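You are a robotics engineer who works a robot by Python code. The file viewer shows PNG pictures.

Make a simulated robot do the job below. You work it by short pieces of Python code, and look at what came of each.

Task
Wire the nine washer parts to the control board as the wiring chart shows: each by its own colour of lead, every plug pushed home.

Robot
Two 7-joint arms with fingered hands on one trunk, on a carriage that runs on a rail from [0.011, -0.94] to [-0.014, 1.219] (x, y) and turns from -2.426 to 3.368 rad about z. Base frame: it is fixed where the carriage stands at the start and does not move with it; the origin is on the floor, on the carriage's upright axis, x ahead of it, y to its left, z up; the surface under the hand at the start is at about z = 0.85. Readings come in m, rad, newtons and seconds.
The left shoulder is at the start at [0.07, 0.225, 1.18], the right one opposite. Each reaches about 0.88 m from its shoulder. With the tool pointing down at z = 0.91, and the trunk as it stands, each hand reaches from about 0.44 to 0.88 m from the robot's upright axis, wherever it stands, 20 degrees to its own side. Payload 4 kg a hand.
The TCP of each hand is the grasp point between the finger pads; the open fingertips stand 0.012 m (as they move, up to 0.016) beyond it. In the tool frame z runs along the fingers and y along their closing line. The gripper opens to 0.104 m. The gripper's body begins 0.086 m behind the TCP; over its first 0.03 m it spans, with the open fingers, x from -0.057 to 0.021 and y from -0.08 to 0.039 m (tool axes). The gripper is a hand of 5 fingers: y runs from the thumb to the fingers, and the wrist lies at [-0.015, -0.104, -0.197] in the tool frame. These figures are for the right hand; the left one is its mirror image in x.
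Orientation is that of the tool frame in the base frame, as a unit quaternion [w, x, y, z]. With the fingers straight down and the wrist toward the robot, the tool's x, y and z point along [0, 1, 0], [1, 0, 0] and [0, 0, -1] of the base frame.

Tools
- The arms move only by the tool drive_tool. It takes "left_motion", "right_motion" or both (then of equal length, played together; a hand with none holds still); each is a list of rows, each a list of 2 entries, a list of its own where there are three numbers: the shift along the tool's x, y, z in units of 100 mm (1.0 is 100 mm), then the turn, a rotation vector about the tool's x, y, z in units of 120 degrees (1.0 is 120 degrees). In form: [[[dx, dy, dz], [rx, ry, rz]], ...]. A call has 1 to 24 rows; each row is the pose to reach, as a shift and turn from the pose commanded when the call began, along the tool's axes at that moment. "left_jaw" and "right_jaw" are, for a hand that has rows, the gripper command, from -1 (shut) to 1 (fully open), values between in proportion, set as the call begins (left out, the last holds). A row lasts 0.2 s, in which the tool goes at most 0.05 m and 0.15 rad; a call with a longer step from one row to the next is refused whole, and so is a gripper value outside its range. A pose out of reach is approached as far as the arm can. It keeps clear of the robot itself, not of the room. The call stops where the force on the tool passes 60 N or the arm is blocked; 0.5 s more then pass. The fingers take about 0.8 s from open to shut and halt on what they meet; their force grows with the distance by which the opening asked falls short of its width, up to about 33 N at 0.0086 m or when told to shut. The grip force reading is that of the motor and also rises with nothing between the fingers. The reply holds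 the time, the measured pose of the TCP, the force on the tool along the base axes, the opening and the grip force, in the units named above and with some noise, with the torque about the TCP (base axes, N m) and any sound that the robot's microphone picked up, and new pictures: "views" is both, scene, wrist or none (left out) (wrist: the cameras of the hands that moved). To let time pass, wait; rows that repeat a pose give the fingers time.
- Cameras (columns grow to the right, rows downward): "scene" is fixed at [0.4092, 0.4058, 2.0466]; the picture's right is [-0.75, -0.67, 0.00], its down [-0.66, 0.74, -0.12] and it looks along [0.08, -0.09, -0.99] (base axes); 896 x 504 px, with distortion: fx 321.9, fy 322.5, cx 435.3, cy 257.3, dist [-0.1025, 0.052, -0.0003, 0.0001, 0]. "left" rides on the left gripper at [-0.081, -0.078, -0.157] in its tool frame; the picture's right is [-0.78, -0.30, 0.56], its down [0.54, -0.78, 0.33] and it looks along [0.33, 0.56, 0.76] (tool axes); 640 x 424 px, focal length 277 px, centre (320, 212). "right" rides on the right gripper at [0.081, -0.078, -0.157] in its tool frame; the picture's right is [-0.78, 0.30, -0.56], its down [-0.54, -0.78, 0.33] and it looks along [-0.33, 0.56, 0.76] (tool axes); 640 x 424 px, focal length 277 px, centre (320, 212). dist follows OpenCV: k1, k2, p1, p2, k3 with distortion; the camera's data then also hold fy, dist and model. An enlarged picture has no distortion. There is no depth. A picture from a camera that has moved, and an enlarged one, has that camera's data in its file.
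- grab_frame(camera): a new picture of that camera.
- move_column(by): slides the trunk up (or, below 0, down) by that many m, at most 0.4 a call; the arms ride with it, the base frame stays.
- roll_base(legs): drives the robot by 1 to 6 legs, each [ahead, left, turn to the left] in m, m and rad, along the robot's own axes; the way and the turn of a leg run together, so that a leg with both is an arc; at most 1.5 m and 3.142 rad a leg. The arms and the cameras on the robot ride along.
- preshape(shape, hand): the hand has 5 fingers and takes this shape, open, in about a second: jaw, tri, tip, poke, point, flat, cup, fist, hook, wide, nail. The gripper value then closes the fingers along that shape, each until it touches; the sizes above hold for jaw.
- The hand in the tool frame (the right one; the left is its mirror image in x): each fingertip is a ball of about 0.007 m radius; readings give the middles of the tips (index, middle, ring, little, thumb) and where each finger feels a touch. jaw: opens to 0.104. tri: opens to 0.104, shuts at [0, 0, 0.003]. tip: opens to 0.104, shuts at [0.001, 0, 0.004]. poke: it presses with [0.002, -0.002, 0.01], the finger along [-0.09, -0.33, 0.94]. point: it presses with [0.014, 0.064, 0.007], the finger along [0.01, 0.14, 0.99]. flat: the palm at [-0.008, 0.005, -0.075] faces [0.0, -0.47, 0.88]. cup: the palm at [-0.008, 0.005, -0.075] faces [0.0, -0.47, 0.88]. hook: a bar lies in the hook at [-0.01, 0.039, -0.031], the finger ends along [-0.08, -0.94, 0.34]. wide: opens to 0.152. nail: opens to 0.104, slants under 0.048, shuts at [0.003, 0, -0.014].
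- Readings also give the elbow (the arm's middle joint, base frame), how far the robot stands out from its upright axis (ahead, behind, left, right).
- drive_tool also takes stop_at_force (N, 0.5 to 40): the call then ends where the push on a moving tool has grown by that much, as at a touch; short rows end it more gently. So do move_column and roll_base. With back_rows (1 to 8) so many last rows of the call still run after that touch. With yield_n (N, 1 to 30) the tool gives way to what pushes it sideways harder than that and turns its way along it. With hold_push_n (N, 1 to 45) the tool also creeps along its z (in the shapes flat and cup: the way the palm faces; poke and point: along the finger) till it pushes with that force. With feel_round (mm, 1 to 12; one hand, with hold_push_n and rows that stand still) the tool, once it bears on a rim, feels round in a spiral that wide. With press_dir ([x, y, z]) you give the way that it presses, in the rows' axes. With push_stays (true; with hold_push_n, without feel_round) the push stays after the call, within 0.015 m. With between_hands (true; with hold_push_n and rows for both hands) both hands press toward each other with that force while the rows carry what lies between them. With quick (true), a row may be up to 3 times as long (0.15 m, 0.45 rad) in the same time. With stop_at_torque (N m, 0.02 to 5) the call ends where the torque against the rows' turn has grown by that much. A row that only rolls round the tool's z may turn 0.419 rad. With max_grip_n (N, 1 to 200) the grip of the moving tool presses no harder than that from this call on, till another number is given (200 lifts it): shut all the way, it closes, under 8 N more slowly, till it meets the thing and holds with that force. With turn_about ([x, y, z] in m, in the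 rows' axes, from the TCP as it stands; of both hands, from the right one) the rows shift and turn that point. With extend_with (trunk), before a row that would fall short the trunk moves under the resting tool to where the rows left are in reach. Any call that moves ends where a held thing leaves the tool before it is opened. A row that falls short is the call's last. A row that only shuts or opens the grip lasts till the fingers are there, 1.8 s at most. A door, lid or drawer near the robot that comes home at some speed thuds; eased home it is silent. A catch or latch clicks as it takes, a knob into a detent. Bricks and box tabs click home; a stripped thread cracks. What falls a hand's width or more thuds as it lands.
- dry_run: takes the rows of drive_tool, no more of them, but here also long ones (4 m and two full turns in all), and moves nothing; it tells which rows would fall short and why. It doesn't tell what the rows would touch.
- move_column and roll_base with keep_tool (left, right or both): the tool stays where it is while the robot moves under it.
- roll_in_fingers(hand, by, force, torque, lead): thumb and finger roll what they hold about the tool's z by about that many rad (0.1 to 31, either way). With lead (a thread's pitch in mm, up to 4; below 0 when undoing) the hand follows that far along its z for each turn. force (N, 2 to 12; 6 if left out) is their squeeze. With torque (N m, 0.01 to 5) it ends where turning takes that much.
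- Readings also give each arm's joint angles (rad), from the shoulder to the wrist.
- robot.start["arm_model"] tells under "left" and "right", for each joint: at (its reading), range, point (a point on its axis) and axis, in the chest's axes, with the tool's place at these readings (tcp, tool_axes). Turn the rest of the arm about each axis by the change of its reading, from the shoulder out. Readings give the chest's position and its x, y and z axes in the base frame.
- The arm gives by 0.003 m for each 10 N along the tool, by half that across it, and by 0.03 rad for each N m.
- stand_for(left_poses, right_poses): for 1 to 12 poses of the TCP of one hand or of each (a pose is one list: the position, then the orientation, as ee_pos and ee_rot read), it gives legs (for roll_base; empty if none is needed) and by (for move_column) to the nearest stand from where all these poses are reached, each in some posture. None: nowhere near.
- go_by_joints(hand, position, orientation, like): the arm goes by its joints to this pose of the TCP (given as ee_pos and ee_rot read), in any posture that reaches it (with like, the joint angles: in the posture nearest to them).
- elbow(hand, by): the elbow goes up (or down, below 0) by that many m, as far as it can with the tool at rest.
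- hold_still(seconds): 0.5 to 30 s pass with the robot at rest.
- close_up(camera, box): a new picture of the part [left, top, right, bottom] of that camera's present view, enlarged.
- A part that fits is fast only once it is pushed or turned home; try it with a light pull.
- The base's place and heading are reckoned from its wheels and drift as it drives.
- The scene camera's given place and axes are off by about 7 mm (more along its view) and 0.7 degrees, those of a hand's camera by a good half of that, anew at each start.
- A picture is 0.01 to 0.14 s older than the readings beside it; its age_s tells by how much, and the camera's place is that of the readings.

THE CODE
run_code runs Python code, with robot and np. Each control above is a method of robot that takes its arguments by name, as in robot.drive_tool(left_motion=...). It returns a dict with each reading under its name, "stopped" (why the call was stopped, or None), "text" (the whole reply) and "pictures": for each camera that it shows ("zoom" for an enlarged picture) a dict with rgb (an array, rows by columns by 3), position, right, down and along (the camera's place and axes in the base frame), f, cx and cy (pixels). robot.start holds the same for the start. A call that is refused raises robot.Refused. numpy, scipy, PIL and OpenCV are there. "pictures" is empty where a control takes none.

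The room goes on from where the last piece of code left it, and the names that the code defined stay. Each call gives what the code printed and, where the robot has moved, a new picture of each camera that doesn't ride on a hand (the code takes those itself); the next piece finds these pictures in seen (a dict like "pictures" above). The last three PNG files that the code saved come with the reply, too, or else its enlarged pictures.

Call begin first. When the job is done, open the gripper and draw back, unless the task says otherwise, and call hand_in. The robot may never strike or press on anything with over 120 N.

Request:
begin()

```text
The code runs in /workdir/runs/start0.
time_s: 0.0
left_ee_pos: [0.3469, 0.4509, 1.1459]
left_ee_rot: [0.0, 0.707, 0.707, 0.0]
left_wrist_force: [-0.4, -0.1, 0.6]
left_moment: [-0.01, 0.02, -0.01]
left_gripper_width: 0.1036
left_finger_force: 0.0
left_shape: jaw
left_fingertips: [[-0.0066, 0.0581, 0.0024], [0.0112, 0.0595, 0.0037], [0.0278, 0.0605, 0.0001], [0.0433, 0.0575, -0.0191], [-0.0006, -0.0582, 0.0026]]
left_joint angles: [-0.11, 1.246, 1.019, 2.19, 1.511, -1.895, 0.356]
left_elbow: [0.0682, 0.5509, 1.0868]
right_ee_pos: [0.6052, 0.0181, 1.1968]
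right_ee_rot: [0.0, 0.707, 0.707, -0.001]
right_wrist_force: [0.0, 0.2, -0.8]
right_moment: [0.01, -0.01, -0.04]
right_gripper_width: 0.1037
right_finger_force: 0.0
right_shape: jaw
right_fingertips: [[0.0064, 0.0586, 0.003], [-0.0111, 0.058, 0.0038], [-0.0282, 0.059, 0.0001], [-0.043, 0.057, -0.0187], [0.0001, -0.0587, 0.0026]]
right_joint angles: [1.51, 0.0, -0.757, 1.389, 0.614, -2.011, 0.843]
right_elbow: [0.4074, -0.209, 1.1731]
trunk travel left (down, up): [-0.675, 0.265]
robot x, y, heading: [0.0006, 0.0013, -0.002]
stands out: [0.682, 0.228, 1.441, 1.162]
chest position: [0.0004, 0.0001, 1.1803]
chest axes: [[1.0, 0.0, 0.0], [0.0, 1.0, 0.0], [0.0, 0.0, 1.0]]
at 0 s; pictures: scene
```

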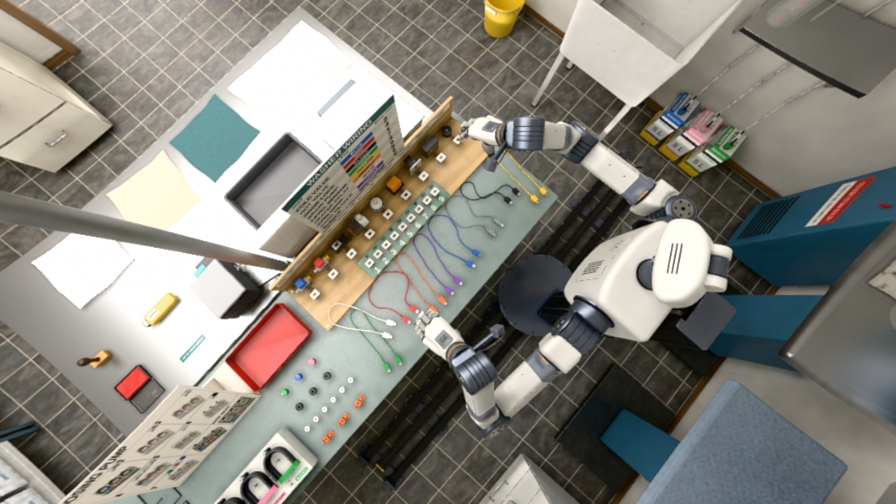

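```python
import json, pickle
from PIL import Image
print({k:(v if k not in('pictures',) else list(v)) for k,v in robot.start.items() if k!='text'})
def save(p,name,scale=1):
    im=Image.fromarray(np.asarray(p['rgb']).astype(np.uint8))
    if scale!=1: im=im.resize((int(im.width*scale),int(im.height*scale)),Image.LANCZOS)
    im.save(name)
z1=robot.close_up(camera='scene',box=[270,85,430,245])['pictures']['zoom']; save(z1,'z1.png'); print(z1['rgb'].shape,{k:v for k,v in z1.items() if k!='rgb'})
z2=robot.close_up(camera='scene',box=[270,190,470,390])['pictures']['zoom']; save(z2,'z2.png')
z3=robot.close_up(camera='scene',box=[380,90,570,280])['pictures']['zoom']; save(z3,'z3.png')
```

```text
{'stopped': None, 'time_s': 0.0, 'left_ee_pos': [0.3469, 0.4509, 1.1459], 'left_ee_rot': [0.0, 0.707, 0.707, 0.0], 'left_wrist_force': [-0.4, -0.1, 0.6], 'left_moment': [-0.01, 0.02, -0.01], 'left_gripper_width': 0.1036, 'left_finger_force': 0.0, 'left_shape': 'jaw', 'left_fingertips': [[-0.0066, 0.0581, 0.0024], [0.0112, 0.0595, 0.0037], [0.0278, 0.0605, 0.0001], [0.0433, 0.0575, -0.0191], [-0.0006, -0.0582, 0.0026]], 'left_joint angles': [-0.11, 1.246, 1.019, 2.19, 1.511, -1.895, 0.356], 'left_elbow': [0.0682, 0.5509, 1.0868], 'right_ee_pos': [0.6052, 0.0181, 1.1968], 'right_ee_rot': [0.0, 0.707, 0.707, -0.001], 'right_wrist_force': [0.0, 0.2, -0.8], 'right_moment': [0.01, -0.01, -0.04], 'right_gripper_width': 0.1037, 'right_finger_force': 0.0, 'right_shape': 'jaw', 'right_fingertips': [[0.0064, 0.0586, 0.003], [-0.0111, 0.058, 0.0038], [-0.0282, 0.059, 0.0001], [-0.043, 0.057, -0.0187], [0.0001, -0.0587, 0.0026]], 'right_joint angles': [1.51, 0.0, -0.757, 1.389, 0.614, -2.011, 0.843], 'right_elbow': [0.4074, -0.209, 1.1731], 'trunk travel left (down, up)': [-0.675, 0.265], 'robot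 x, y, heading': [0.0006, 0.0013, -0.002], 'stands out': [0.682, 0.228, 1.441, 1.162], 'chest position': [0.0004, 0.0001, 1.1803], 'chest axes': [[1.0, 0.0, 0.0], [0.0, 1.0, 0.0], [0.0, 0.0, 1.0]], 'pictures': ['scene', 'right', 'left'], 'arm_model': {'left': {'at': [-0.10978, 1.24669, 1.01875, 2.19021, 1.51198, -1.89613, 0.35535], 'range': [[-1.15192, 2.96706], [-0.40143, 2.56563], [-2.56563, 2.56563], [0.03491, 2.51327], [-2.86234, 2.86234], [-2.00713, 2.00713], [-3.00197, 3.00197]], 'point': [[0.07, 0.155, 0.0], [0.07, 0.225, 0.0], [0.0664, 0.3217, -0.0323], [0.0703, 0.5527, -0.0927], [0.1297, 0.5376, -0.0083], [0.2422, 0.4658, 0.1636], [0.2753, 0.4658, 0.1197]], 'axis': [[0.0, -1.0, 0.0], [0.994, 0.0, -0.1096], [0.0349, -0.9479, 0.3165], [0.7918, -0.167, -0.5875], [-0.5168, 0.3296, -0.7902], [-0.2786, -0.9374, -0.2088], [-0.6019, 0.0009, 0.7986]], 'slides': [False, False, False, False, False, False, False], 'tcp': [0.3466, 0.4506, -0.0336], 'tool_axes': [[0.0008, 1.0, -0.0006], [1.0, -0.0008, 0.0001], [0.0001, -0.0006, -1.0]]}, 'right': {'at': [1.50919, -0.0007, -0.75782, 1.38841, 0.61505, -2.0101, 0.84317], 'range': [[-1.15192, 2.96706], [-0.40143, 2.56563], [-2.56563, 2.56563], [0.03491, 2.51327], [-2.86234, 2.86234], [-2.00713, 2.00713], [-3.00197, 3.00197]], 'point': [[0.07, -0.155, 0.0], [0.07, -0.225, 0.0], [0.1718, -0.2249, -0.0063], [0.4102, -0.211, -0.0064], [0.4527, -0.1443, 0.0616], [0.5015, 0.0028, 0.2143], [0.5346, 0.0028, 0.1704]], 'axis': [[0.0, -1.0, 0.0], [-0.0616, 0.0, -0.9981], [0.9981, 0.0007, -0.0616], [0.0429, -0.7264, 0.6859], [0.2246, 0.676, 0.7018], [0.5967, -0.6648, 0.4494], [0.6018, 0.0002, -0.7987]], 'slides': [False, False, False, False, False, False, False], 'tcp': [0.606, 0.0179, 0.017], 'tool_axes': [[-0.0004, 1.0, 0.0], [1.0, 0.0004,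 -0.0001], [-0.0001, 0.0, -1.0]]}}}
(506, 896, 3) {'position': array([0.4092, 0.4058, 2.0466]), 'right': array([-0.746 , -0.6659,  0.    ]), 'down': array([-0.6609,  0.7404, -0.1222]), 'along': array([ 0.0814, -0.0912, -0.9925]), 'f': 972.6, 'cx': 716.6, 'cy': 542.5, 'age_s': 0.041}
at 0 s; pictures: z1.png, z2.png, z3.png
```

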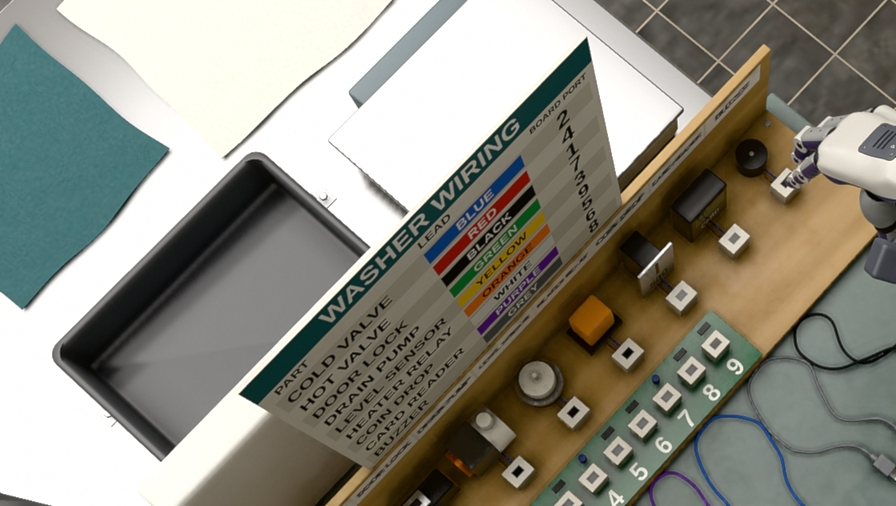

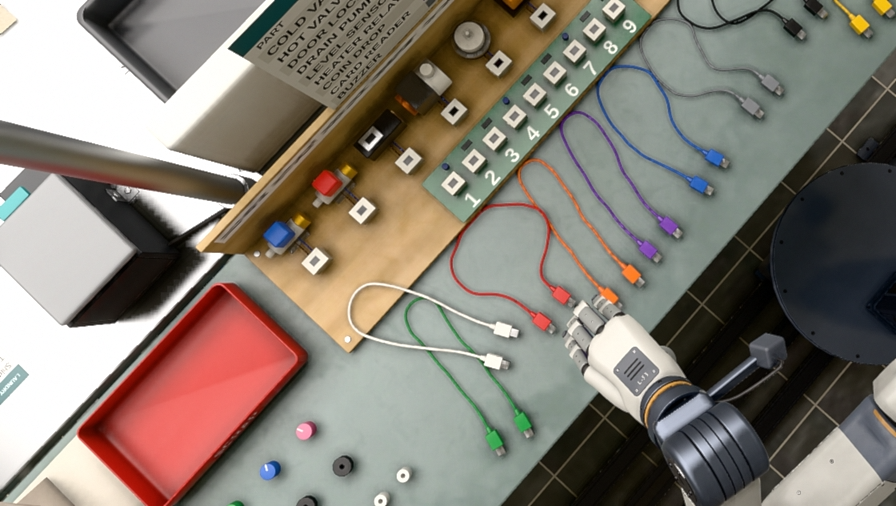

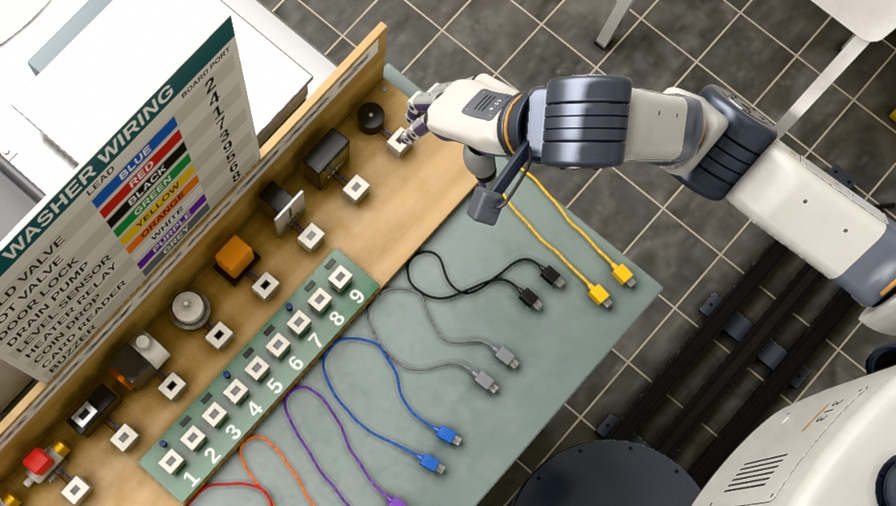

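```python
l=robot.grab_frame(camera='left')['pictures']['left']; save(l,'l.png',1.5)
r=robot.grab_frame(camera='right')['pictures']['right']; save(r,'r.png',1.5)
z1=robot.close_up(camera='scene',box=[275,90,415,240])['pictures']['zoom']; 
im=Image.fromarray(z1['rgb']).rotate(-45,Image.BICUBIC,expand=True); im.save('z1.png')
print(l.keys(), {k:v for k,v in l.items() if k!='rgb'},{k:v for k,v in r.items() if k!='rgb'})
print({k:v for k,v in robot.start['pictures']['scene'].items() if k!='rgb'})
```

```text
dict_keys(['position', 'right', 'down', 'along', 'f', 'cx', 'cy', 'age_s', 'rgb']) {'position': array([0.2697, 0.3693, 1.3037]), 'right': array([-0.2963, -0.7755, -0.5575]), 'down': array([-0.7761,  0.5357, -0.3328]), 'along': array([ 0.5567,  0.3341, -0.7606]), 'f': 277.3, 'cx': 320.0, 'cy': 212.0, 'age_s': 0.03} {'position': array([0.5268, 0.0985, 1.3534]), 'right': array([ 0.2969, -0.7753,  0.5575]), 'down': array([-0.777 , -0.5355, -0.3309]), 'along': array([ 0.5551, -0.3349, -0.7614]), 'f': 277.3, 'cx': 320.0, 'cy': 212.0, 'age_s': 0.035}
{'position': array([0.4092, 0.4058, 2.0466]), 'right': array([-0.746 , -0.6659,  0.    ]), 'down': array([-0.6609,  0.7404, -0.1222]), 'along': array([ 0.0814, -0.0912, -0.9925]), 'f': 321.9, 'cx': 435.3, 'cy': 257.3, 'fy': 322.5, 'dist': array([-1.025e-01,  5.200e-02, -3.000e-04,  1.000e-04,  0.000e+00]), 'model': 'radial', 'age_s': 0.041}
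at 0 s; pictures: l.png, r.png, z1.png
```

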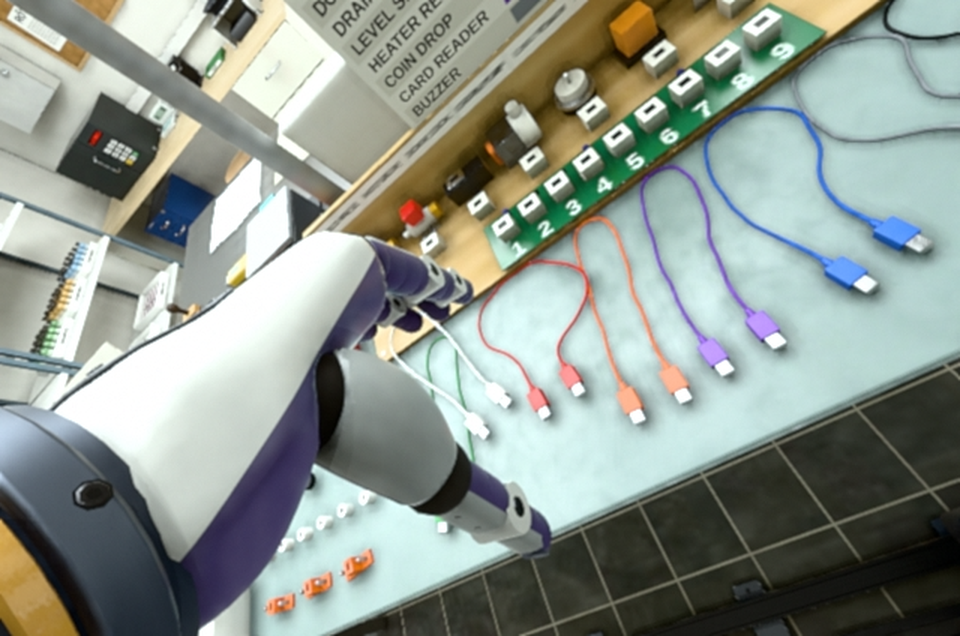

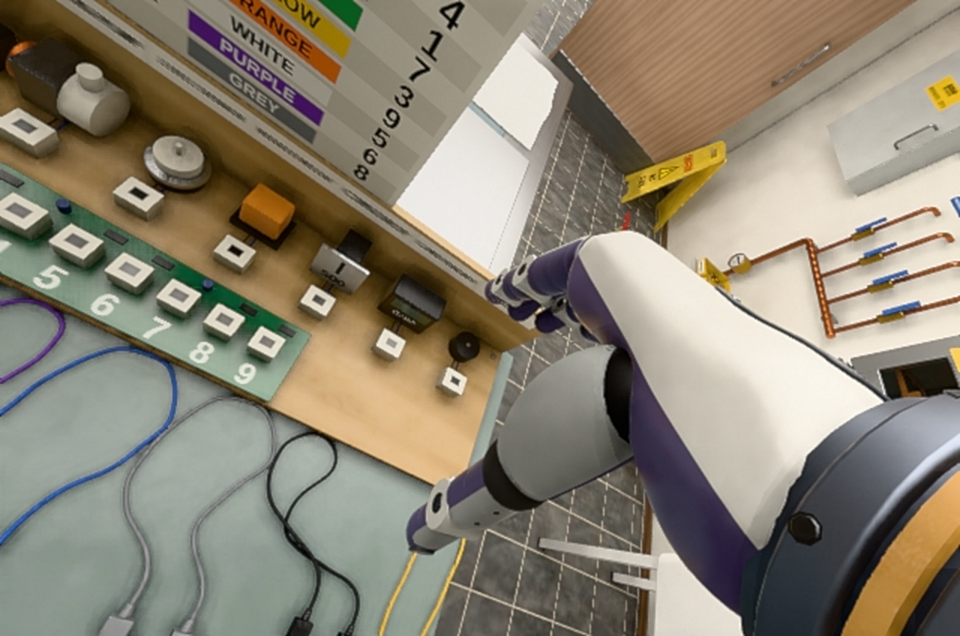

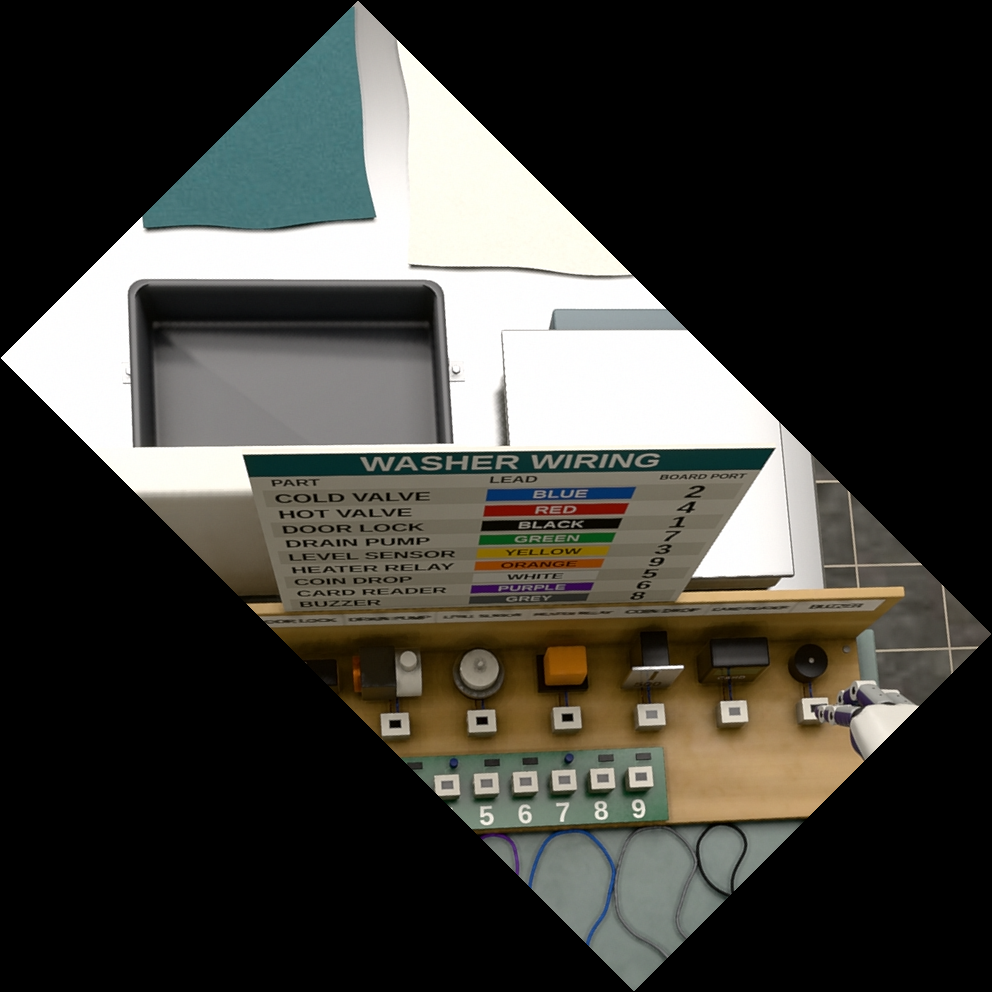

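```python
a=robot.close_up(camera='left',box=[530,120,640,210])['pictures']['zoom']; save(a,'a.png')
b=robot.close_up(camera='left',box=[400,0,540,110])['pictures']['zoom']; save(b,'b.png')
c=robot.close_up(camera='right',box=[0,100,160,230])['pictures']['zoom']; save(c,'c.png')
print(a['rgb'].shape,a['f'])
```

```text
(424, 640, 3) 1306.3
at 0 s; pictures: a.png, b.png, c.png
```

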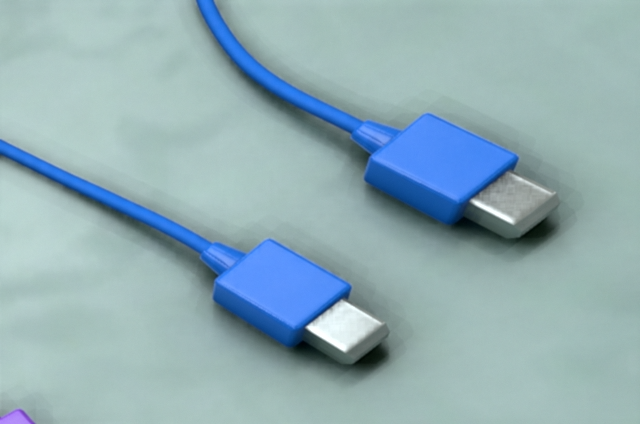

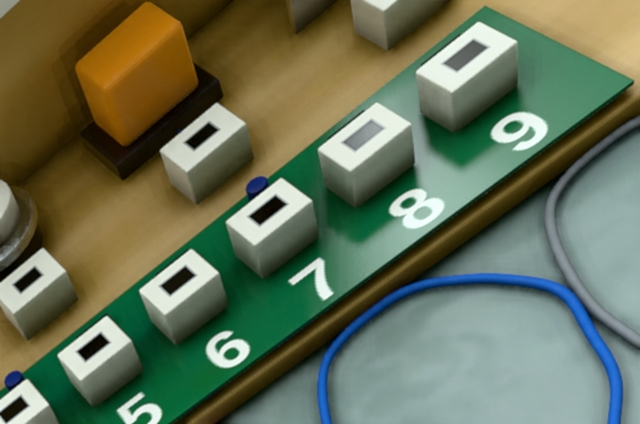

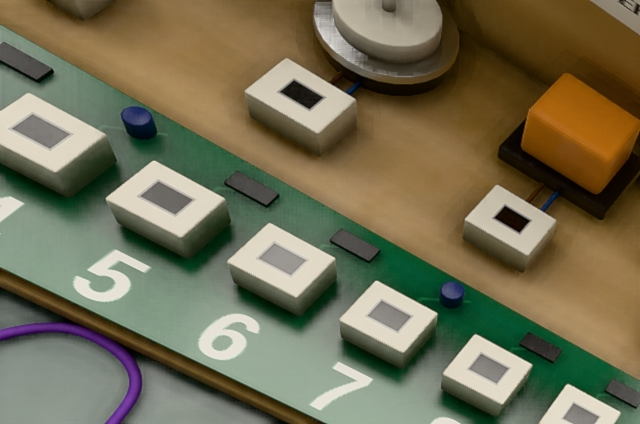

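```python
import time, cv2
from scipy.spatial.transform import Rotation as Rot
np.set_printoptions(precision=4,suppress=True,linewidth=160)
def ray(p,u,v):
    if 'dist' in p and p.get('dist') is not None:
        K=np.array([[p['f'],0,p['cx']],[0,p.get('fy',p['f']),p['cy']],[0,0,1]])
        x,y=cv2.undistortPoints(np.array([[[u,v]]],float),K,np.array(p['dist'],float))[0,0]
    else: x,y=(u-p['cx'])/p['f'],(v-p['cy'])/p['f']
    d=np.array(p['along'])+x*np.array(p['right'])+y*np.array(p['down'])
    return np.array(p['position']),d/np.linalg.norm(d)
def onz(p,u,v,z):
    o,d=ray(p,u,v); return o+d*(z-o[2])/d[2]
def proj(p,X):
    X=np.atleast_2d(X)-np.array(p['position'])
    x=X@np.array(p['right']);y=X@np.array(p['down']);z=X@np.array(p['along'])
    x=x/z;y=y/z
    if p.get('dist') is not None:
        k1,k2,p1,p2,k3=p['dist']; r2=x*x+y*y; s=1+k1*r2+k2*r2*r2+k3*r2**3
        x,y=x*s+2*p1*x*y+p2*(r2+2*x*x),y*s+p1*(r2+2*y*y)+2*p2*x*y
    return np.stack([p['f']*x+p['cx'],p.get('fy',p['f'])*y+p['cy']],-1)
def tri(obs):
    A=np.zeros((3,3));b=np.zeros(3);rs=[]
    for p,u,v in obs:
        o,d=ray(p,u,v);M=np.eye(3)-np.outer(d,d);A+=M;b+=M@o;rs.append((o,M))
    X=np.linalg.solve(A,b);return X,[np.linalg.norm(M@(X-o)) for o,M in rs]
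def ortho(p,x0,x1,y0,y1,z,res=0.001,grid=0.05):
    # top view: up = +x, left = +y
    xs=np.arange(x1,x0,-res);ys=np.arange(y1,y0,-res)
    Y,X=np.meshgrid(ys,xs);P=np.stack([X,Y,np.full_like(X,z)],-1).reshape(-1,3)
    uv=proj(p,P).reshape(len(xs),len(ys),2).astype(np.float32)-0.5
    im=cv2.remap(np.ascontiguousarray(p['rgb']),uv[...,0],uv[...,1],cv2.INTER_CUBIC)
    if grid:
        for x in np.arange(np.ceil(x0/grid)*grid,x1,grid):
            r_=int(round((x1-x)/res));cv2.line(im,(0,r_),(12,r_),(255,0,255),1);cv2.putText(im,'%.2f'%x,(14,r_+4),0,0.4,(255,0,255),1)
        for y in np.arange(np.ceil(y0/grid)*grid,y1,grid):
            c_=int(round((y1-y)/res));cv2.line(im,(c_,0),(c_,12),(255,0,255),1);cv2.putText(im,'%.2f'%y,(c_-14,24),0,0.4,(255,0,255),1)
            for x in np.arange(np.ceil(x0/grid)*grid,x1,grid):
                cv2.circle(im,(c_,int(round((x1-x)/res))),1,(255,0,255),-1)
    return im
print('port7',tri([(b,267,210),(c,388,315)]),'port5',tri([(b,93,346),(c,168,198)]),'heater',tri([(b,202,135),(c,512,218)]))
for u,v in [(428,113),(519,156),(461,203),(372,157),(559,194),(518,223),(509,172)]: print(onz(a,u,v,0.859))
zs=robot.close_up(camera='scene',box=[230,70,580,400])['pictures']['zoom']
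Image.fromarray(ortho(zs,0.2,0.75,-0.15,1.0,0.85)).save('o.png')
```

```text
port7 (array([0.6789, 0.2006, 0.8976]), [np.float64(3.797359291617495e-05), np.float64(3.7973592916274675e-05)]) port5 (array([0.6788, 0.2888, 0.8962]), [np.float64(0.0005361544751482489), np.float64(0.0005361544751482538)]) heater (array([0.7525, 0.191 , 0.8923]), [np.float64(0.0002253611856168008), np.float64(0.00022536118561668022)])
[0.4333 0.1648 0.859 ]
[0.4109 0.1601 0.859 ]
[0.4072 0.1769 0.859 ]
[0.4301 0.1814 0.859 ]
[0.3973 0.1616 0.859 ]
[0.3955 0.1724 0.859 ]
[0.4084 0.1644 0.859 ]
at 0 s; pictures: o.png
```

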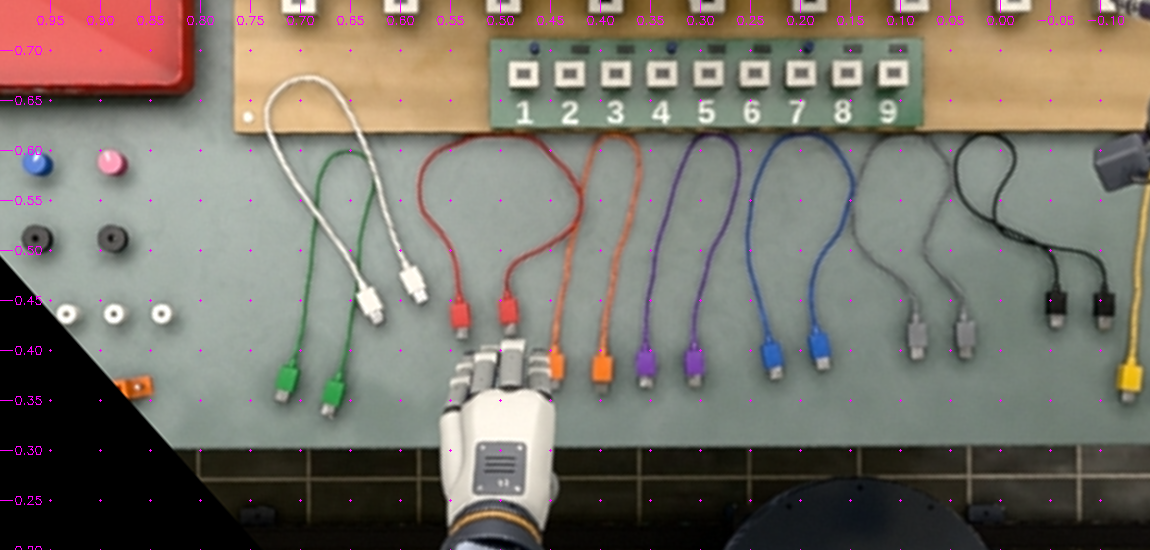

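```python
S={}
def upd(r):
    S.update({k:v for k,v in r.items() if k not in('pictures','text')}); return r
upd(robot.start)
r=upd(robot.preshape(shape='nail',hand='right')); print(r['text'])
r=upd(robot.preshape(shape='tip',hand='left')); print(r['left_fingertips'])
Z=[[0,0,0],[0,0,0]]
for j in [0,-0.4,-0.65,-1]:
    r=upd(robot.drive_tool(left_motion=[Z]*3,right_motion=[Z]*3,left_jaw=j,right_jaw=j))
    print(j,'R',r['right_gripper_width'],r['right_fingertips'],'\n  L',r['left_gripper_width'],r['left_fingertips'])
r=upd(robot.drive_tool(left_motion=[Z]*3,right_motion=[Z]*3,left_jaw=-0.6,right_jaw=-0.6,views='wrist'))
print(r['text'])
save(r['pictures']['left'],'l.png',1.5);save(r['pictures']['right'],'r.png',1.5)
```

```text
time_s: 0.9
left_ee_pos: [0.3468, 0.4509, 1.1459]
left_ee_rot: [0.0, 0.707, 0.707, 0.0]
left_wrist_force: [-0.4, -0.6, -1.0]
left_moment: [0.0, 0.03, -0.01]
left_gripper_width: 0.1036
left_finger_force: 0.0
left_shape: jaw
left_fingertips: [[-0.0066, 0.0581, 0.0024], [0.0112, 0.0595, 0.0037], [0.0278, 0.0605, 0.0001], [0.0433, 0.0575, -0.0191], [-0.0006, -0.0582, 0.0026]]
left_joint angles: [-0.11, 1.246, 1.019, 2.19, 1.511, -1.895, 0.356]
left_elbow: [0.0682, 0.5509, 1.0868]
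right_ee_pos: [0.6051, 0.018, 1.1969]
right_ee_rot: [0.0, 0.707, 0.707, -0.001]
right_wrist_force: [-0.4, -1.3, 0.5]
right_moment: [0.0, 0.01, -0.02]
right_gripper_width: 0.103
right_finger_force: 0.0
right_shape: nail
right_fingertips: [[0.0002, 0.058, 0.0036], [-0.0094, -0.003, -0.0432], [-0.025, -0.008, -0.05], [-0.0369, -0.0086, -0.0544], [0.0001, -0.0587, 0.0026]]
right_joint angles: [1.51, 0.0, -0.757, 1.389, 0.614, -2.011, 0.843]
right_elbow: [0.4074, -0.209, 1.1731]
trunk travel left (down, up): [-0.675, 0.265]
robot x, y, heading: [0.0006, 0.0013, -0.002]
stands out: [0.673, 0.228, 1.441, 1.162]
chest position: [0.0004, 0.0001, 1.1803]
chest axes: [[1.0, 0.0, 0.0], [0.0, 1.0, 0.0], [0.0, 0.0, 1.0]]
[[-0.0011, 0.0577, 0.0033], [0.0085, -0.0031, -0.0433], [0.0249, -0.0076, -0.0499], [0.0359, -0.0092, -0.0556], [-0.0006, -0.0582, 0.0026]]
0 R 0.052 [[-0.0007, 0.0332, -0.0109], [-0.0092, -0.0027, -0.0473], [-0.0241, -0.0062, -0.0555], [-0.0369, -0.0088, -0.0613], [-0.0005, -0.0334, -0.012]] 
  L 0.0522 [[-0.0012, 0.0333, 0.0043], [0.0089, -0.0026, -0.0463], [0.0252, -0.0069, -0.0549], [0.0361, -0.0082, -0.0611], [0.0003, -0.0341, 0.0031]]
-0.4 R 0.0316 [[0.002, 0.0218, -0.0136], [-0.0091, -0.0038, -0.047], [-0.0248, -0.0071, -0.0546], [-0.0358, -0.0082, -0.0616], [0.0021, -0.0239, -0.0151]] 
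  L 0.0312 [[0.0001, 0.0231, 0.0037], [0.0085, -0.0037, -0.0473], [0.0247, -0.0072, -0.0564], [0.0359, -0.0081, -0.0614], [-0.0002, -0.0233, 0.0026]]
-0.65 R 0.0174 [[0.0028, 0.0163, -0.0137], [-0.0083, -0.0042, -0.0475], [-0.0251, -0.0069, -0.0562], [-0.037, -0.0074, -0.0615], [0.0032, -0.0168, -0.0158]] 
  L 0.0143 [[-0.0012, 0.0162, 0.0032], [0.0085, -0.0037, -0.0473], [0.0257, -0.0068, -0.0553], [0.0366, -0.008, -0.0613], [0.0003, -0.0156, 0.003]]
-1 R 0.0001 [[0.0044, 0.0027, -0.0147], [-0.0086, -0.0042, -0.0536], [-0.0254, -0.0066, -0.0608], [-0.0355, -0.0077, -0.067], [0.0015, -0.0058, -0.0148]] 
  L 0.0016 [[-0.0067, -0.0241, -0.0111], [0.0093, 0.0025, -0.0535], [0.0246, -0.0059, -0.0655], [0.0374, -0.006, -0.0704], [0.0022, 0.0162, -0.0081]]
time_s: 10.2
left_ee_pos: [0.3468, 0.4509, 1.1459]
left_ee_rot: [0.0, 0.707, 0.707, 0.0]
left_wrist_force: [-0.4, 0.8, -0.2]
left_mean force: [0.06, 0.32, -0.1]
left_moment: [0.01, 0.02, 0.02]
left_gripper_width: 0.0186
left_finger_force: 0.0
left_shape: tip
left_fingertips: [[0.0009, 0.0174, 0.0037], [0.0094, -0.0041, -0.0477], [0.0249, -0.0071, -0.0546], [0.0363, -0.0087, -0.0623], [-0.0004, -0.0179, 0.0032]]
left_joint angles: [-0.11, 1.246, 1.019, 2.19, 1.511, -1.895, 0.356]
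left_elbow: [0.0682, 0.5509, 1.0868]
right_ee_pos: [0.6052, 0.0181, 1.1968]
right_ee_rot: [0.0, 0.707, 0.707, -0.001]
right_wrist_force: [0.4, -0.1, -0.2]
right_mean force: [0.2, 0.25, 0.0]
right_moment: [-0.01, -0.03, -0.02]
right_gripper_width: 0.0207
right_finger_force: 0.1
right_shape: nail
right_fingertips: [[0.0018, 0.018, -0.0129], [-0.0081, -0.0031, -0.0469], [-0.0243, -0.0069, -0.0557], [-0.0359, -0.0082, -0.0617], [0.0043, -0.0184, -0.0148]]
right_joint angles: [1.51, 0.0, -0.757, 1.388, 0.614, -2.011, 0.843]
right_elbow: [0.4074, -0.209, 1.1731]
left joints allow a turn about the tool's z of: [3.142, -0.698]
right joints allow a turn about the tool's z of: [1.222, -2.094]
trunk travel left (down, up): [-0.675, 0.265]
robot x, y, heading: [0.0006, 0.0013, -0.002]
stands out: [0.667, 0.228, 1.441, 1.162]
chest position: [0.0004, 0.0001, 1.1803]
chest axes: [[1.0, 0.0, 0.0], [0.0, 1.0, 0.0], [0.0, 0.0, 1.0]]
at 10 s; pictures: scene, l.png, r.png
```

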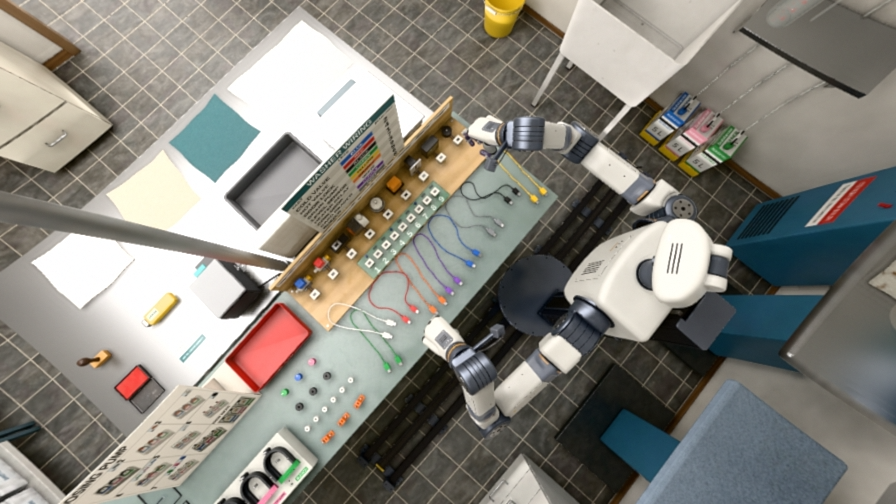

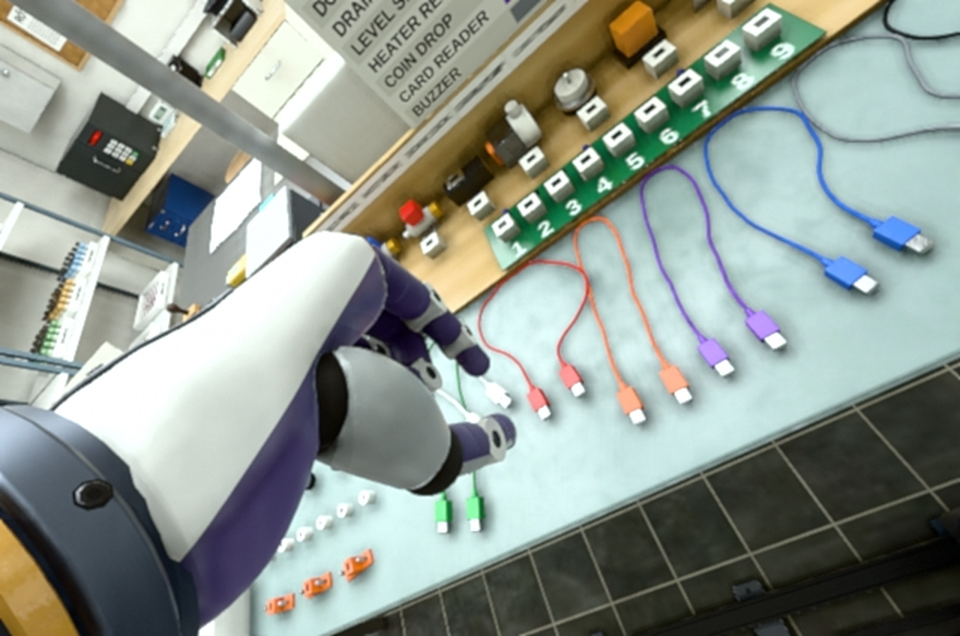

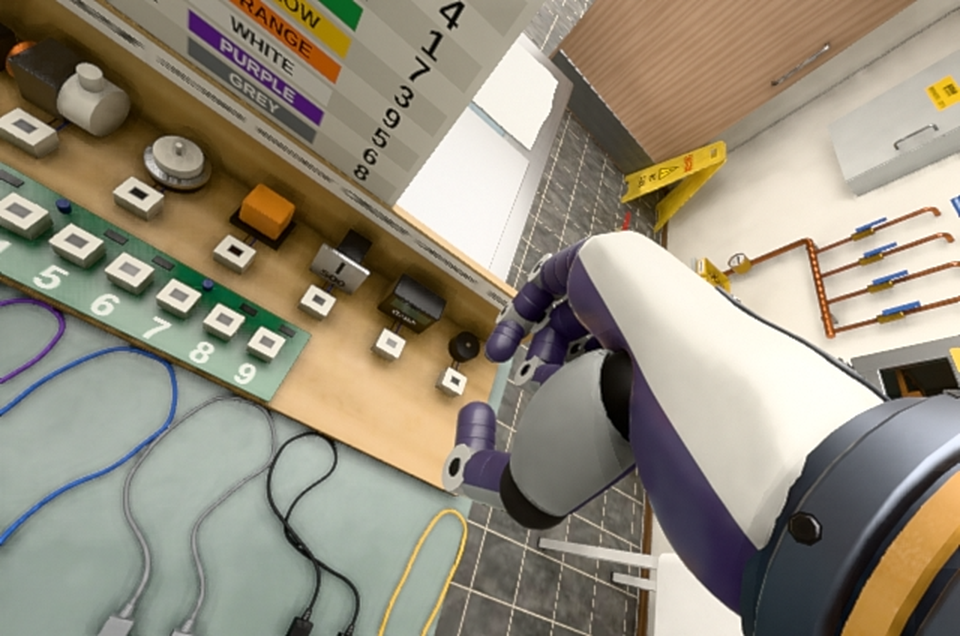

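```python
def q2R(q): return Rot.from_quat([q[1],q[2],q[3],q[0]]).as_matrix()
def R2q(R):
    q=Rot.from_matrix(R).as_quat(); return [float(q[3]),float(q[0]),float(q[1]),float(q[2])]
def pose(h): return np.array(S[h+'_ee_pos'],float),q2R(S[h+'_ee_rot'])
def Rx(d): return Rot.from_euler('x',d,degrees=True).as_matrix()
def Ry(d): return Rot.from_euler('y',d,degrees=True).as_matrix()
def Rz(d): return Rot.from_euler('z',d,degrees=True).as_matrix()
R0=np.array([[0,1,0],[1,0,0],[0,0,-1.]])
def row(p0,Ra,p,R): return [list(map(float,Ra.T@(p-p0)/0.1)),list(map(float,Rot.from_matrix(Ra.T@R).as_rotvec()/np.radians(120)))]
def interp(p0,Ra,p1,Rb,ds=0.04,da=0.13,n=None):
    rv=Rot.from_matrix(Ra.T@Rb).as_rotvec()
    if n is None: n=max(1,int(np.ceil(max(np.linalg.norm(p1-p0)/ds,np.linalg.norm(rv)/da))))
    return [(p0+(p1-p0)*k/n,Ra@Rot.from_rotvec(rv*k/n).as_matrix()) for k in range(1,n+1)]
def run_path(h,path,hold=0,jaw=None,quiet=False,**kw):
    r=None
    while path:
        ch,path=path[:22],path[22:]
        p0,Ra=pose(h)
        rows=[row(p0,Ra,p,R) for p,R in ch]
        if not path: rows+=[rows[-1]]*min(hold,24-len(rows))
        k=dict(kw); k[h+'_motion']=rows
        if jaw is not None: k[h+'_jaw']=jaw
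        r=upd(robot.drive_tool(**k))
        if r['stopped']:
            if not quiet: print('STOPPED',r['stopped'])
            break
    return r
def err(h,p,R):
    pm,Rm=pose(h); return (pm-p)*1000,np.degrees(Rot.from_matrix(Rm@R.T).as_rotvec())
def move(h,p,R=None,ds=0.04,da=0.13,**kw):
    p0,Ra=pose(h); p=np.array(p,float); R=Ra if R is None else R
    r=run_path(h,interp(p0,Ra,p,R,ds,da),**kw)
    e,ea=err(h,p,R)
    if not r['stopped'] and (np.linalg.norm(e)>3 or np.linalg.norm(ea)>2): print('OFF',h,e,ea)
    return r
def dry(h,poses):
    p0,Ra=pose(h)
    r=robot.dry_run(**{h+'_motion':[row(p0,Ra,np.array(p,float),R) for p,R in poses]}); return r
# side-pinch orientation: closing line along base y; pitch>0: tool points away from robot; yaw about z
def Rs(h,pitch,yaw=0): return Rz(yaw)@Ry(-pitch)@Rz(90 if h=='right' else -90)@R0
print(Rs('right',45),Rs('left',45))
r=dry('right',[([0.5,0.0,1.1],Rs('right',0)),([0.4,0.0,0.86],Rs('right',-35)),([0.5,0.0,1.0],Rs('right',0)),([0.75,0.0,0.91],Rs('right',55))]);print(r['text'])
r=dry('left',[([0.5,0.3,1.1],Rs('left',0)),([0.4,0.3,0.86],Rs('left',-35)),([0.5,0.3,1.0],Rs('left',0)),([0.75,0.3,0.91],Rs('left',55))]);print(r['text'])
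for h in ['right','left']:
  for y in [0.3]:
    ps=[[0.39,y,0.86]+R2q(Rs(h,-35)),[0.39,y,0.95]+R2q(Rs(h,-35)),[0.75,y,0.91]+R2q(Rs(h,55)),[0.68,y,0.91]+R2q(Rs(h,55)),[0.68,y,0.98]+R2q(Rs(h,55))]
    print(h,robot.stand_for(**{h+'_poses':ps})['text'])
```

```text
[[-0.7071  0.      0.7071]
 [ 0.      1.      0.    ]
 [-0.7071  0.     -0.7071]] [[ 0.7071  0.      0.7071]
 [ 0.     -1.      0.    ]
 [ 0.7071  0.     -0.7071]]
every row is in reach
right fingertips at the last pose, as now bent (base frame): [[0.739, 0.018, 0.916], [0.717, -0.003, 0.944], [0.72, -0.007, 0.962], [0.721, -0.008, 0.975], [0.737, -0.018, 0.917]]
left hand would fall short: row 2, 4 (row 2: joint 1, 5 at its end (1 is at the shoulder); short by 0.02 m and 0.052 rad; another posture of the arm reaches the last pose; with extend_with the robot looks for a place from which the rows are in reach)
left fingertips at the last pose, as now bent (base frame): [[0.753, 0.282, 0.908], [0.716, 0.303, 0.945], [0.719, 0.306, 0.963], [0.72, 0.307, 0.976], [0.752, 0.317, 0.909]]
right legs: [[-0.0008, 0.0661, 0.0], [0.0, 0.0, 0.524]]
by: 0.0
left legs: [[0.0, 0.0, -0.262]]
by: 0.0
at 10 s; pictures: scene
```

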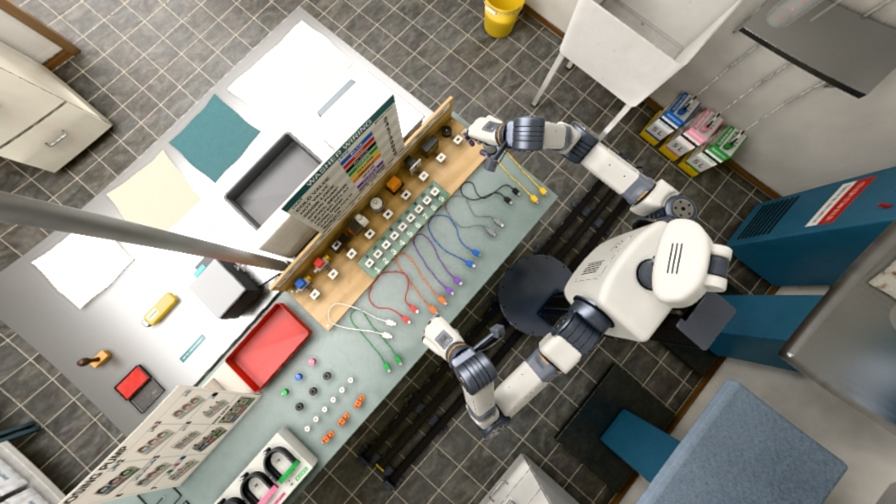

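```python
def campose(h,p,R):
    m=1 if h=='right' else -1
    pic=robot.start['pictures'][h]; Rr=q2R(robot.start[h+'_ee_rot']); pr=np.array(robot.start[h+'_ee_pos'])
    return dict(position=p+R@Rr.T@(pic['position']-pr),right=R@Rr.T@pic['right'],down=R@Rr.T@pic['down'],along=R@Rr.T@pic['along'],f=277.3,cx=320,cy=212)
pl=np.array([0.45,0.36,1.12]); Rl=Rs('left',0)
Rr=Rx(45)@Rs('right',0); pr=np.array([0.53,0.2,1.06])
cp=campose('right',pr,Rr); print(cp['position'],proj(cp,[pl,pl+[0,0,0.08]]))
print(dry('left',[(pl,Rl)])['text']); print(dry('right',[([0.53,0.1,1.12],Rs('right',0)),(pr,Rr)])['text'])
```

```text
[0.4498 0.0337 1.1151] [[267.8066 114.9843]
 [311.5967  51.4808]]
every row is in reach
left fingertips at the last pose, as now bent (base frame): [[0.45, 0.343, 1.117], [0.459, 0.364, 1.168], [0.475, 0.367, 1.176], [0.486, 0.368, 1.183], [0.45, 0.378, 1.118]]
every row is in reach
right fingertips at the last pose, as now bent (base frame): [[0.529, 0.203, 1.082], [0.539, 0.165, 1.092], [0.556, 0.156, 1.094], [0.567, 0.15, 1.099], [0.528, 0.177, 1.058]]
at 10 s; pictures: scene
```

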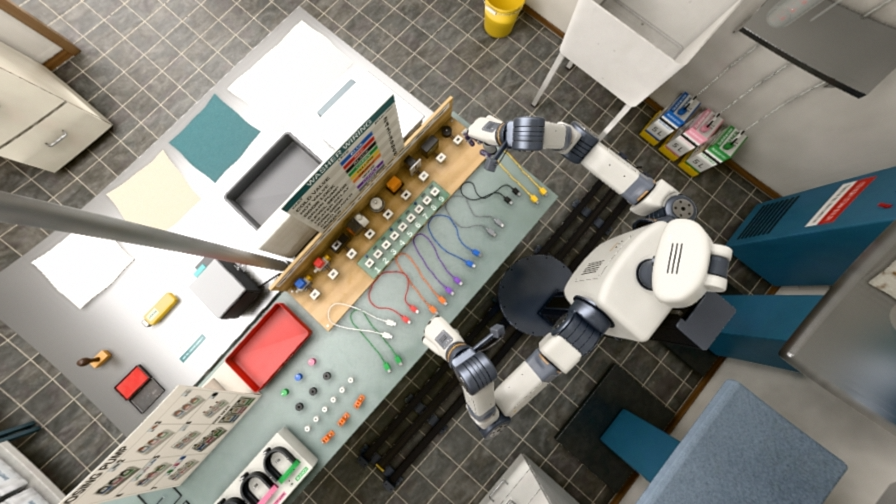

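```python
move('left',pl,Rl)
move('right',[0.53,0.1,1.14],Rs('right',0)); move('right',pr+[0,0,0.02],Rr)
def grab(h): 
    r=robot.grab_frame(camera=h); return r['pictures'][h]
def zoom_at(h,X,half=60,p=None):
    p=p or (campose(h,*pose(h)) if h!='scene' else robot.start['pictures']['scene'])
    u,v=proj(p,X)[0]; W,H=(640,424) if h!='scene' else (896,504)
    hw=half*W/H; u=min(max(u,hw),W-hw); v=min(max(v,half),H-half)
    r=robot.close_up(camera=h,box=[float(u-hw),float(v-half),float(u+hw),float(v+half)])
    z=r['pictures']['zoom']
    if h!='scene': z['tp'],z['tR']=pose(h); z['hand']=h
    return z
g=grab('right'); save(g,'r.png',1.5)
z=zoom_at('right',pl+[0.01,0,0.04],65)
def mark(p,pts,scale=1.5,col=(255,0,255),im=None,rad=3):
    if im is None: im=cv2.resize(np.ascontiguousarray(p['rgb']),None,fx=scale,fy=scale,interpolation=cv2.INTER_CUBIC)
    for u,v in proj(p,np.array(pts)): cv2.circle(im,(int(round(u*scale)),int(round(v*scale))),rad,col,1)
    return im
def lines(p,segs,scale=1.5,col=(255,0,255),im=None):
    if im is None: im=cv2.resize(np.ascontiguousarray(p['rgb']),None,fx=scale,fy=scale,interpolation=cv2.INTER_CUBIC)
    for s in segs:
        uv=proj(p,np.array(s))*scale-0.5
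        cv2.polylines(im,[np.round(uv*16).astype(np.int32)],False,col,1,cv2.LINE_AA,4)
    return im
def tips(h):
    p,R=pose(h); return p+np.array(S[h+'_fingertips'])@R.T
im=mark(z,tips('left'))
p_,R_=pose('left')
for a_ in [25,35,45]:
    d=np.array([np.cos(np.radians(a_)),0,np.sin(np.radians(a_))]); n=np.array([d[2],0,-d[0]])
    o=p_+[0,-0.015,-0.003]+0.007*n
    im=lines(z,[[o,o+0.09*d]],im=im,col=(0,255,0))
Image.fromarray(im).save('a.png')
print(S['left_joint angles'],S['right_joint angles'])
```

```text
OFF right [ 1.3 -2.4 -3.9] [-0.4393 -0.0802 -0.4055]
[-0.52, 1.96, 0.623, 1.635, 2.531, -1.44, -1.316] [0.915, 0.007, -0.688, 1.447, 1.548, -0.99, -0.745]
at 18 s; pictures: scene, r.png, a.png
```

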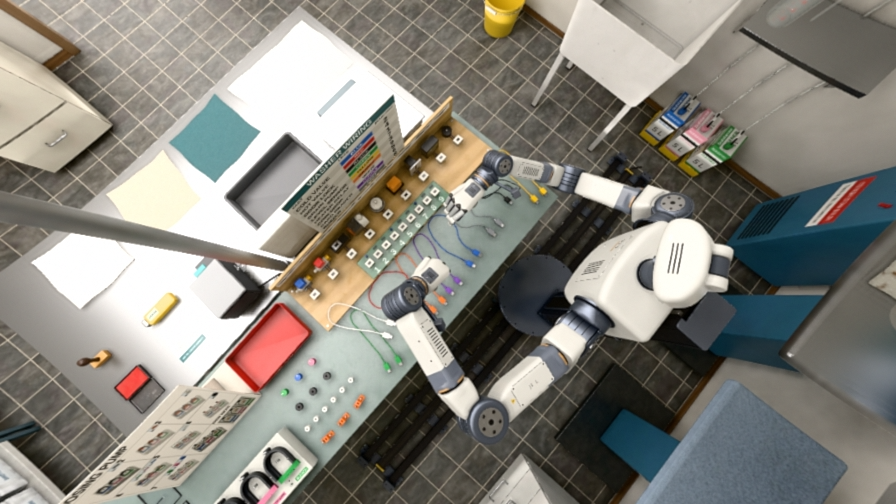

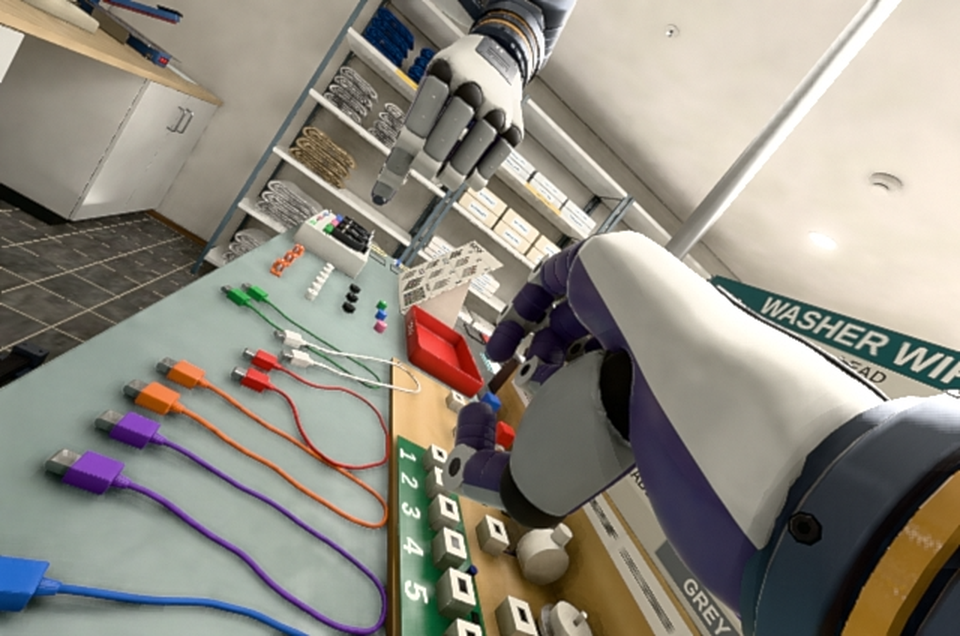

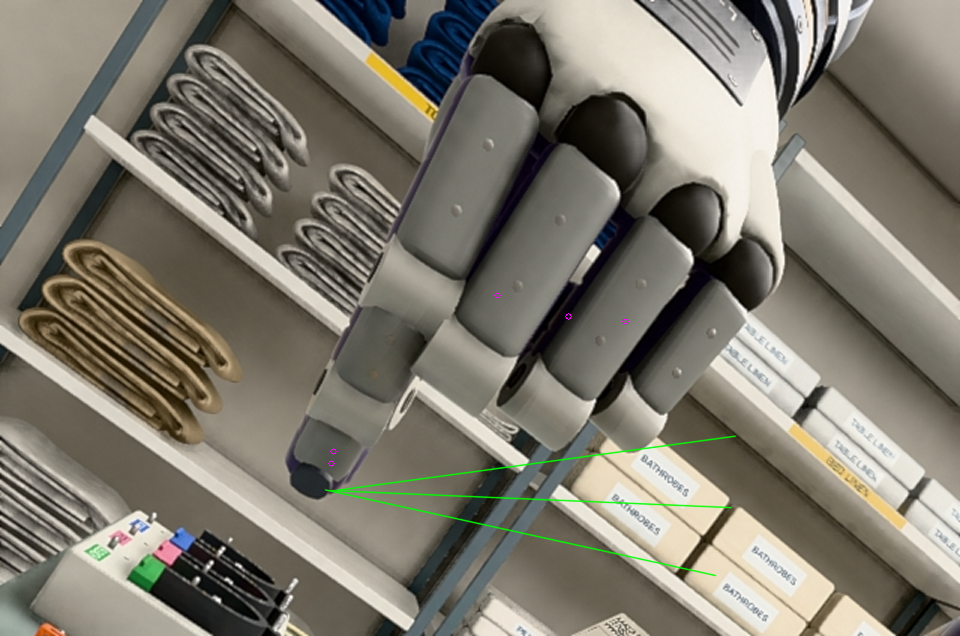

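```python
move('left',[0.40,0.62,1.2],Rs('left',0,45))
def lookpose(h,X,R,d,uv=None):
    uv=uv or ((190,200) if h=='right' else (450,200))
    cp=campose(h,np.zeros(3),R); o,dr=ray(cp,*uv)
    return np.array(X)-dr*d-o
X=np.array([0.71,0.15,0.895])
cands=[Rs('right',0),Rs('right',20),Rs('right',0,-45),Rs('right',0,-90),Rs('right',-20,-20),Rx(-25)@Rs('right',0),Rx(20)@Rs('right',10),Rs('right',30,-30),Rs('right',0,25),Rs('right',-25,-70)]
PP=[]
for R in cands:
    p=lookpose('right',X,R,0.36); PP.append((p,R)); print(p, 'wrist',p+R@[-0.015,-0.104,-0.197],'cam',campose('right',p,R)['position'])
for pp in PP: print(dry('right',[pp])['text'].split('\n')[0])
```

```text
[0.8075 0.0817 1.0666] wrist [ 0.8225 -0.0223  1.2636] cam [0.7273 0.0031 1.2232]
[0.7429 0.0817 1.0896] wrist [ 0.6896 -0.0223  1.2799] cam [0.614  0.0031 1.2093]
[0.7307 0.0328 1.0666] wrist [ 0.6677 -0.0513  1.2636] cam [0.6184 0.0339 1.2232]
[0.6417 0.0525 1.0666] wrist [0.5377 0.0375 1.2636] cam [0.5631 0.1327 1.2232]
[0.8279 0.0345 1.0229] wrist [ 0.8689 -0.0911  1.2029] cam [ 0.7805 -0.032   1.1975]
[0.8075 0.1607 1.0794] wrist [0.8225 0.1497 1.3019] cam [0.7273 0.1556 1.2545]
[0.7762 0.0223 1.0464] wrist [ 0.7568 -0.1427  1.1956] cam [ 0.6701 -0.0996  1.1513]
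[0.6747 0.0916 1.0924] wrist [0.5486 0.0443 1.2705] cam [0.5074 0.0974 1.1879]
[0.8272 0.1293 1.0666] wrist [0.8848 0.0414 1.2636] cam [0.7878 0.0242 1.2232]
[ 0.7009 -0.0245  1.0093] wrist [ 0.6363 -0.1511  1.1815] cam [ 0.6248 -0.0453  1.1851]
right hand would fall short: row 1 (row 1: the arm is stretched; short by 0.134 m and 0.349 rad; no clear posture reaches the last pose from here; with extend_with the robot looks for a place from which the rows are in reach)
every row is in reach
every row is in reach
every row is in reach
right hand would fall short: row 1 (row 1: the arm is stretched; short by 0.16 m and 0.401 rad; no clear posture reaches the last pose from here; with extend_with the robot looks for a place from which the rows are in reach)
right hand would fall short: row 1 (row 1: the arm is stretched; short by 0.152 m and 0.663 rad; no clear posture reaches the last pose from here; with extend_with the robot looks for a place from which the rows are in reach)
right hand would fall short: row 1 (row 1: the arm is stretched; short by 0.052 m and 0.087 rad; no clear posture reaches the last pose from here; it does with the tool turned by [0.0, -0.489, -0.175] rad about the base axes; with extend_with the robot looks for a place from which the rows are in reach)
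every row is in reach
right hand would fall short: row 1 (row 1: the arm is stretched; short by 0.18 m and 0.524 rad; no clear posture reaches the last pose from here; with extend_with the robot looks for a place from which the rows are in reach)
every row is in reach
at 20 s; pictures: scene
```

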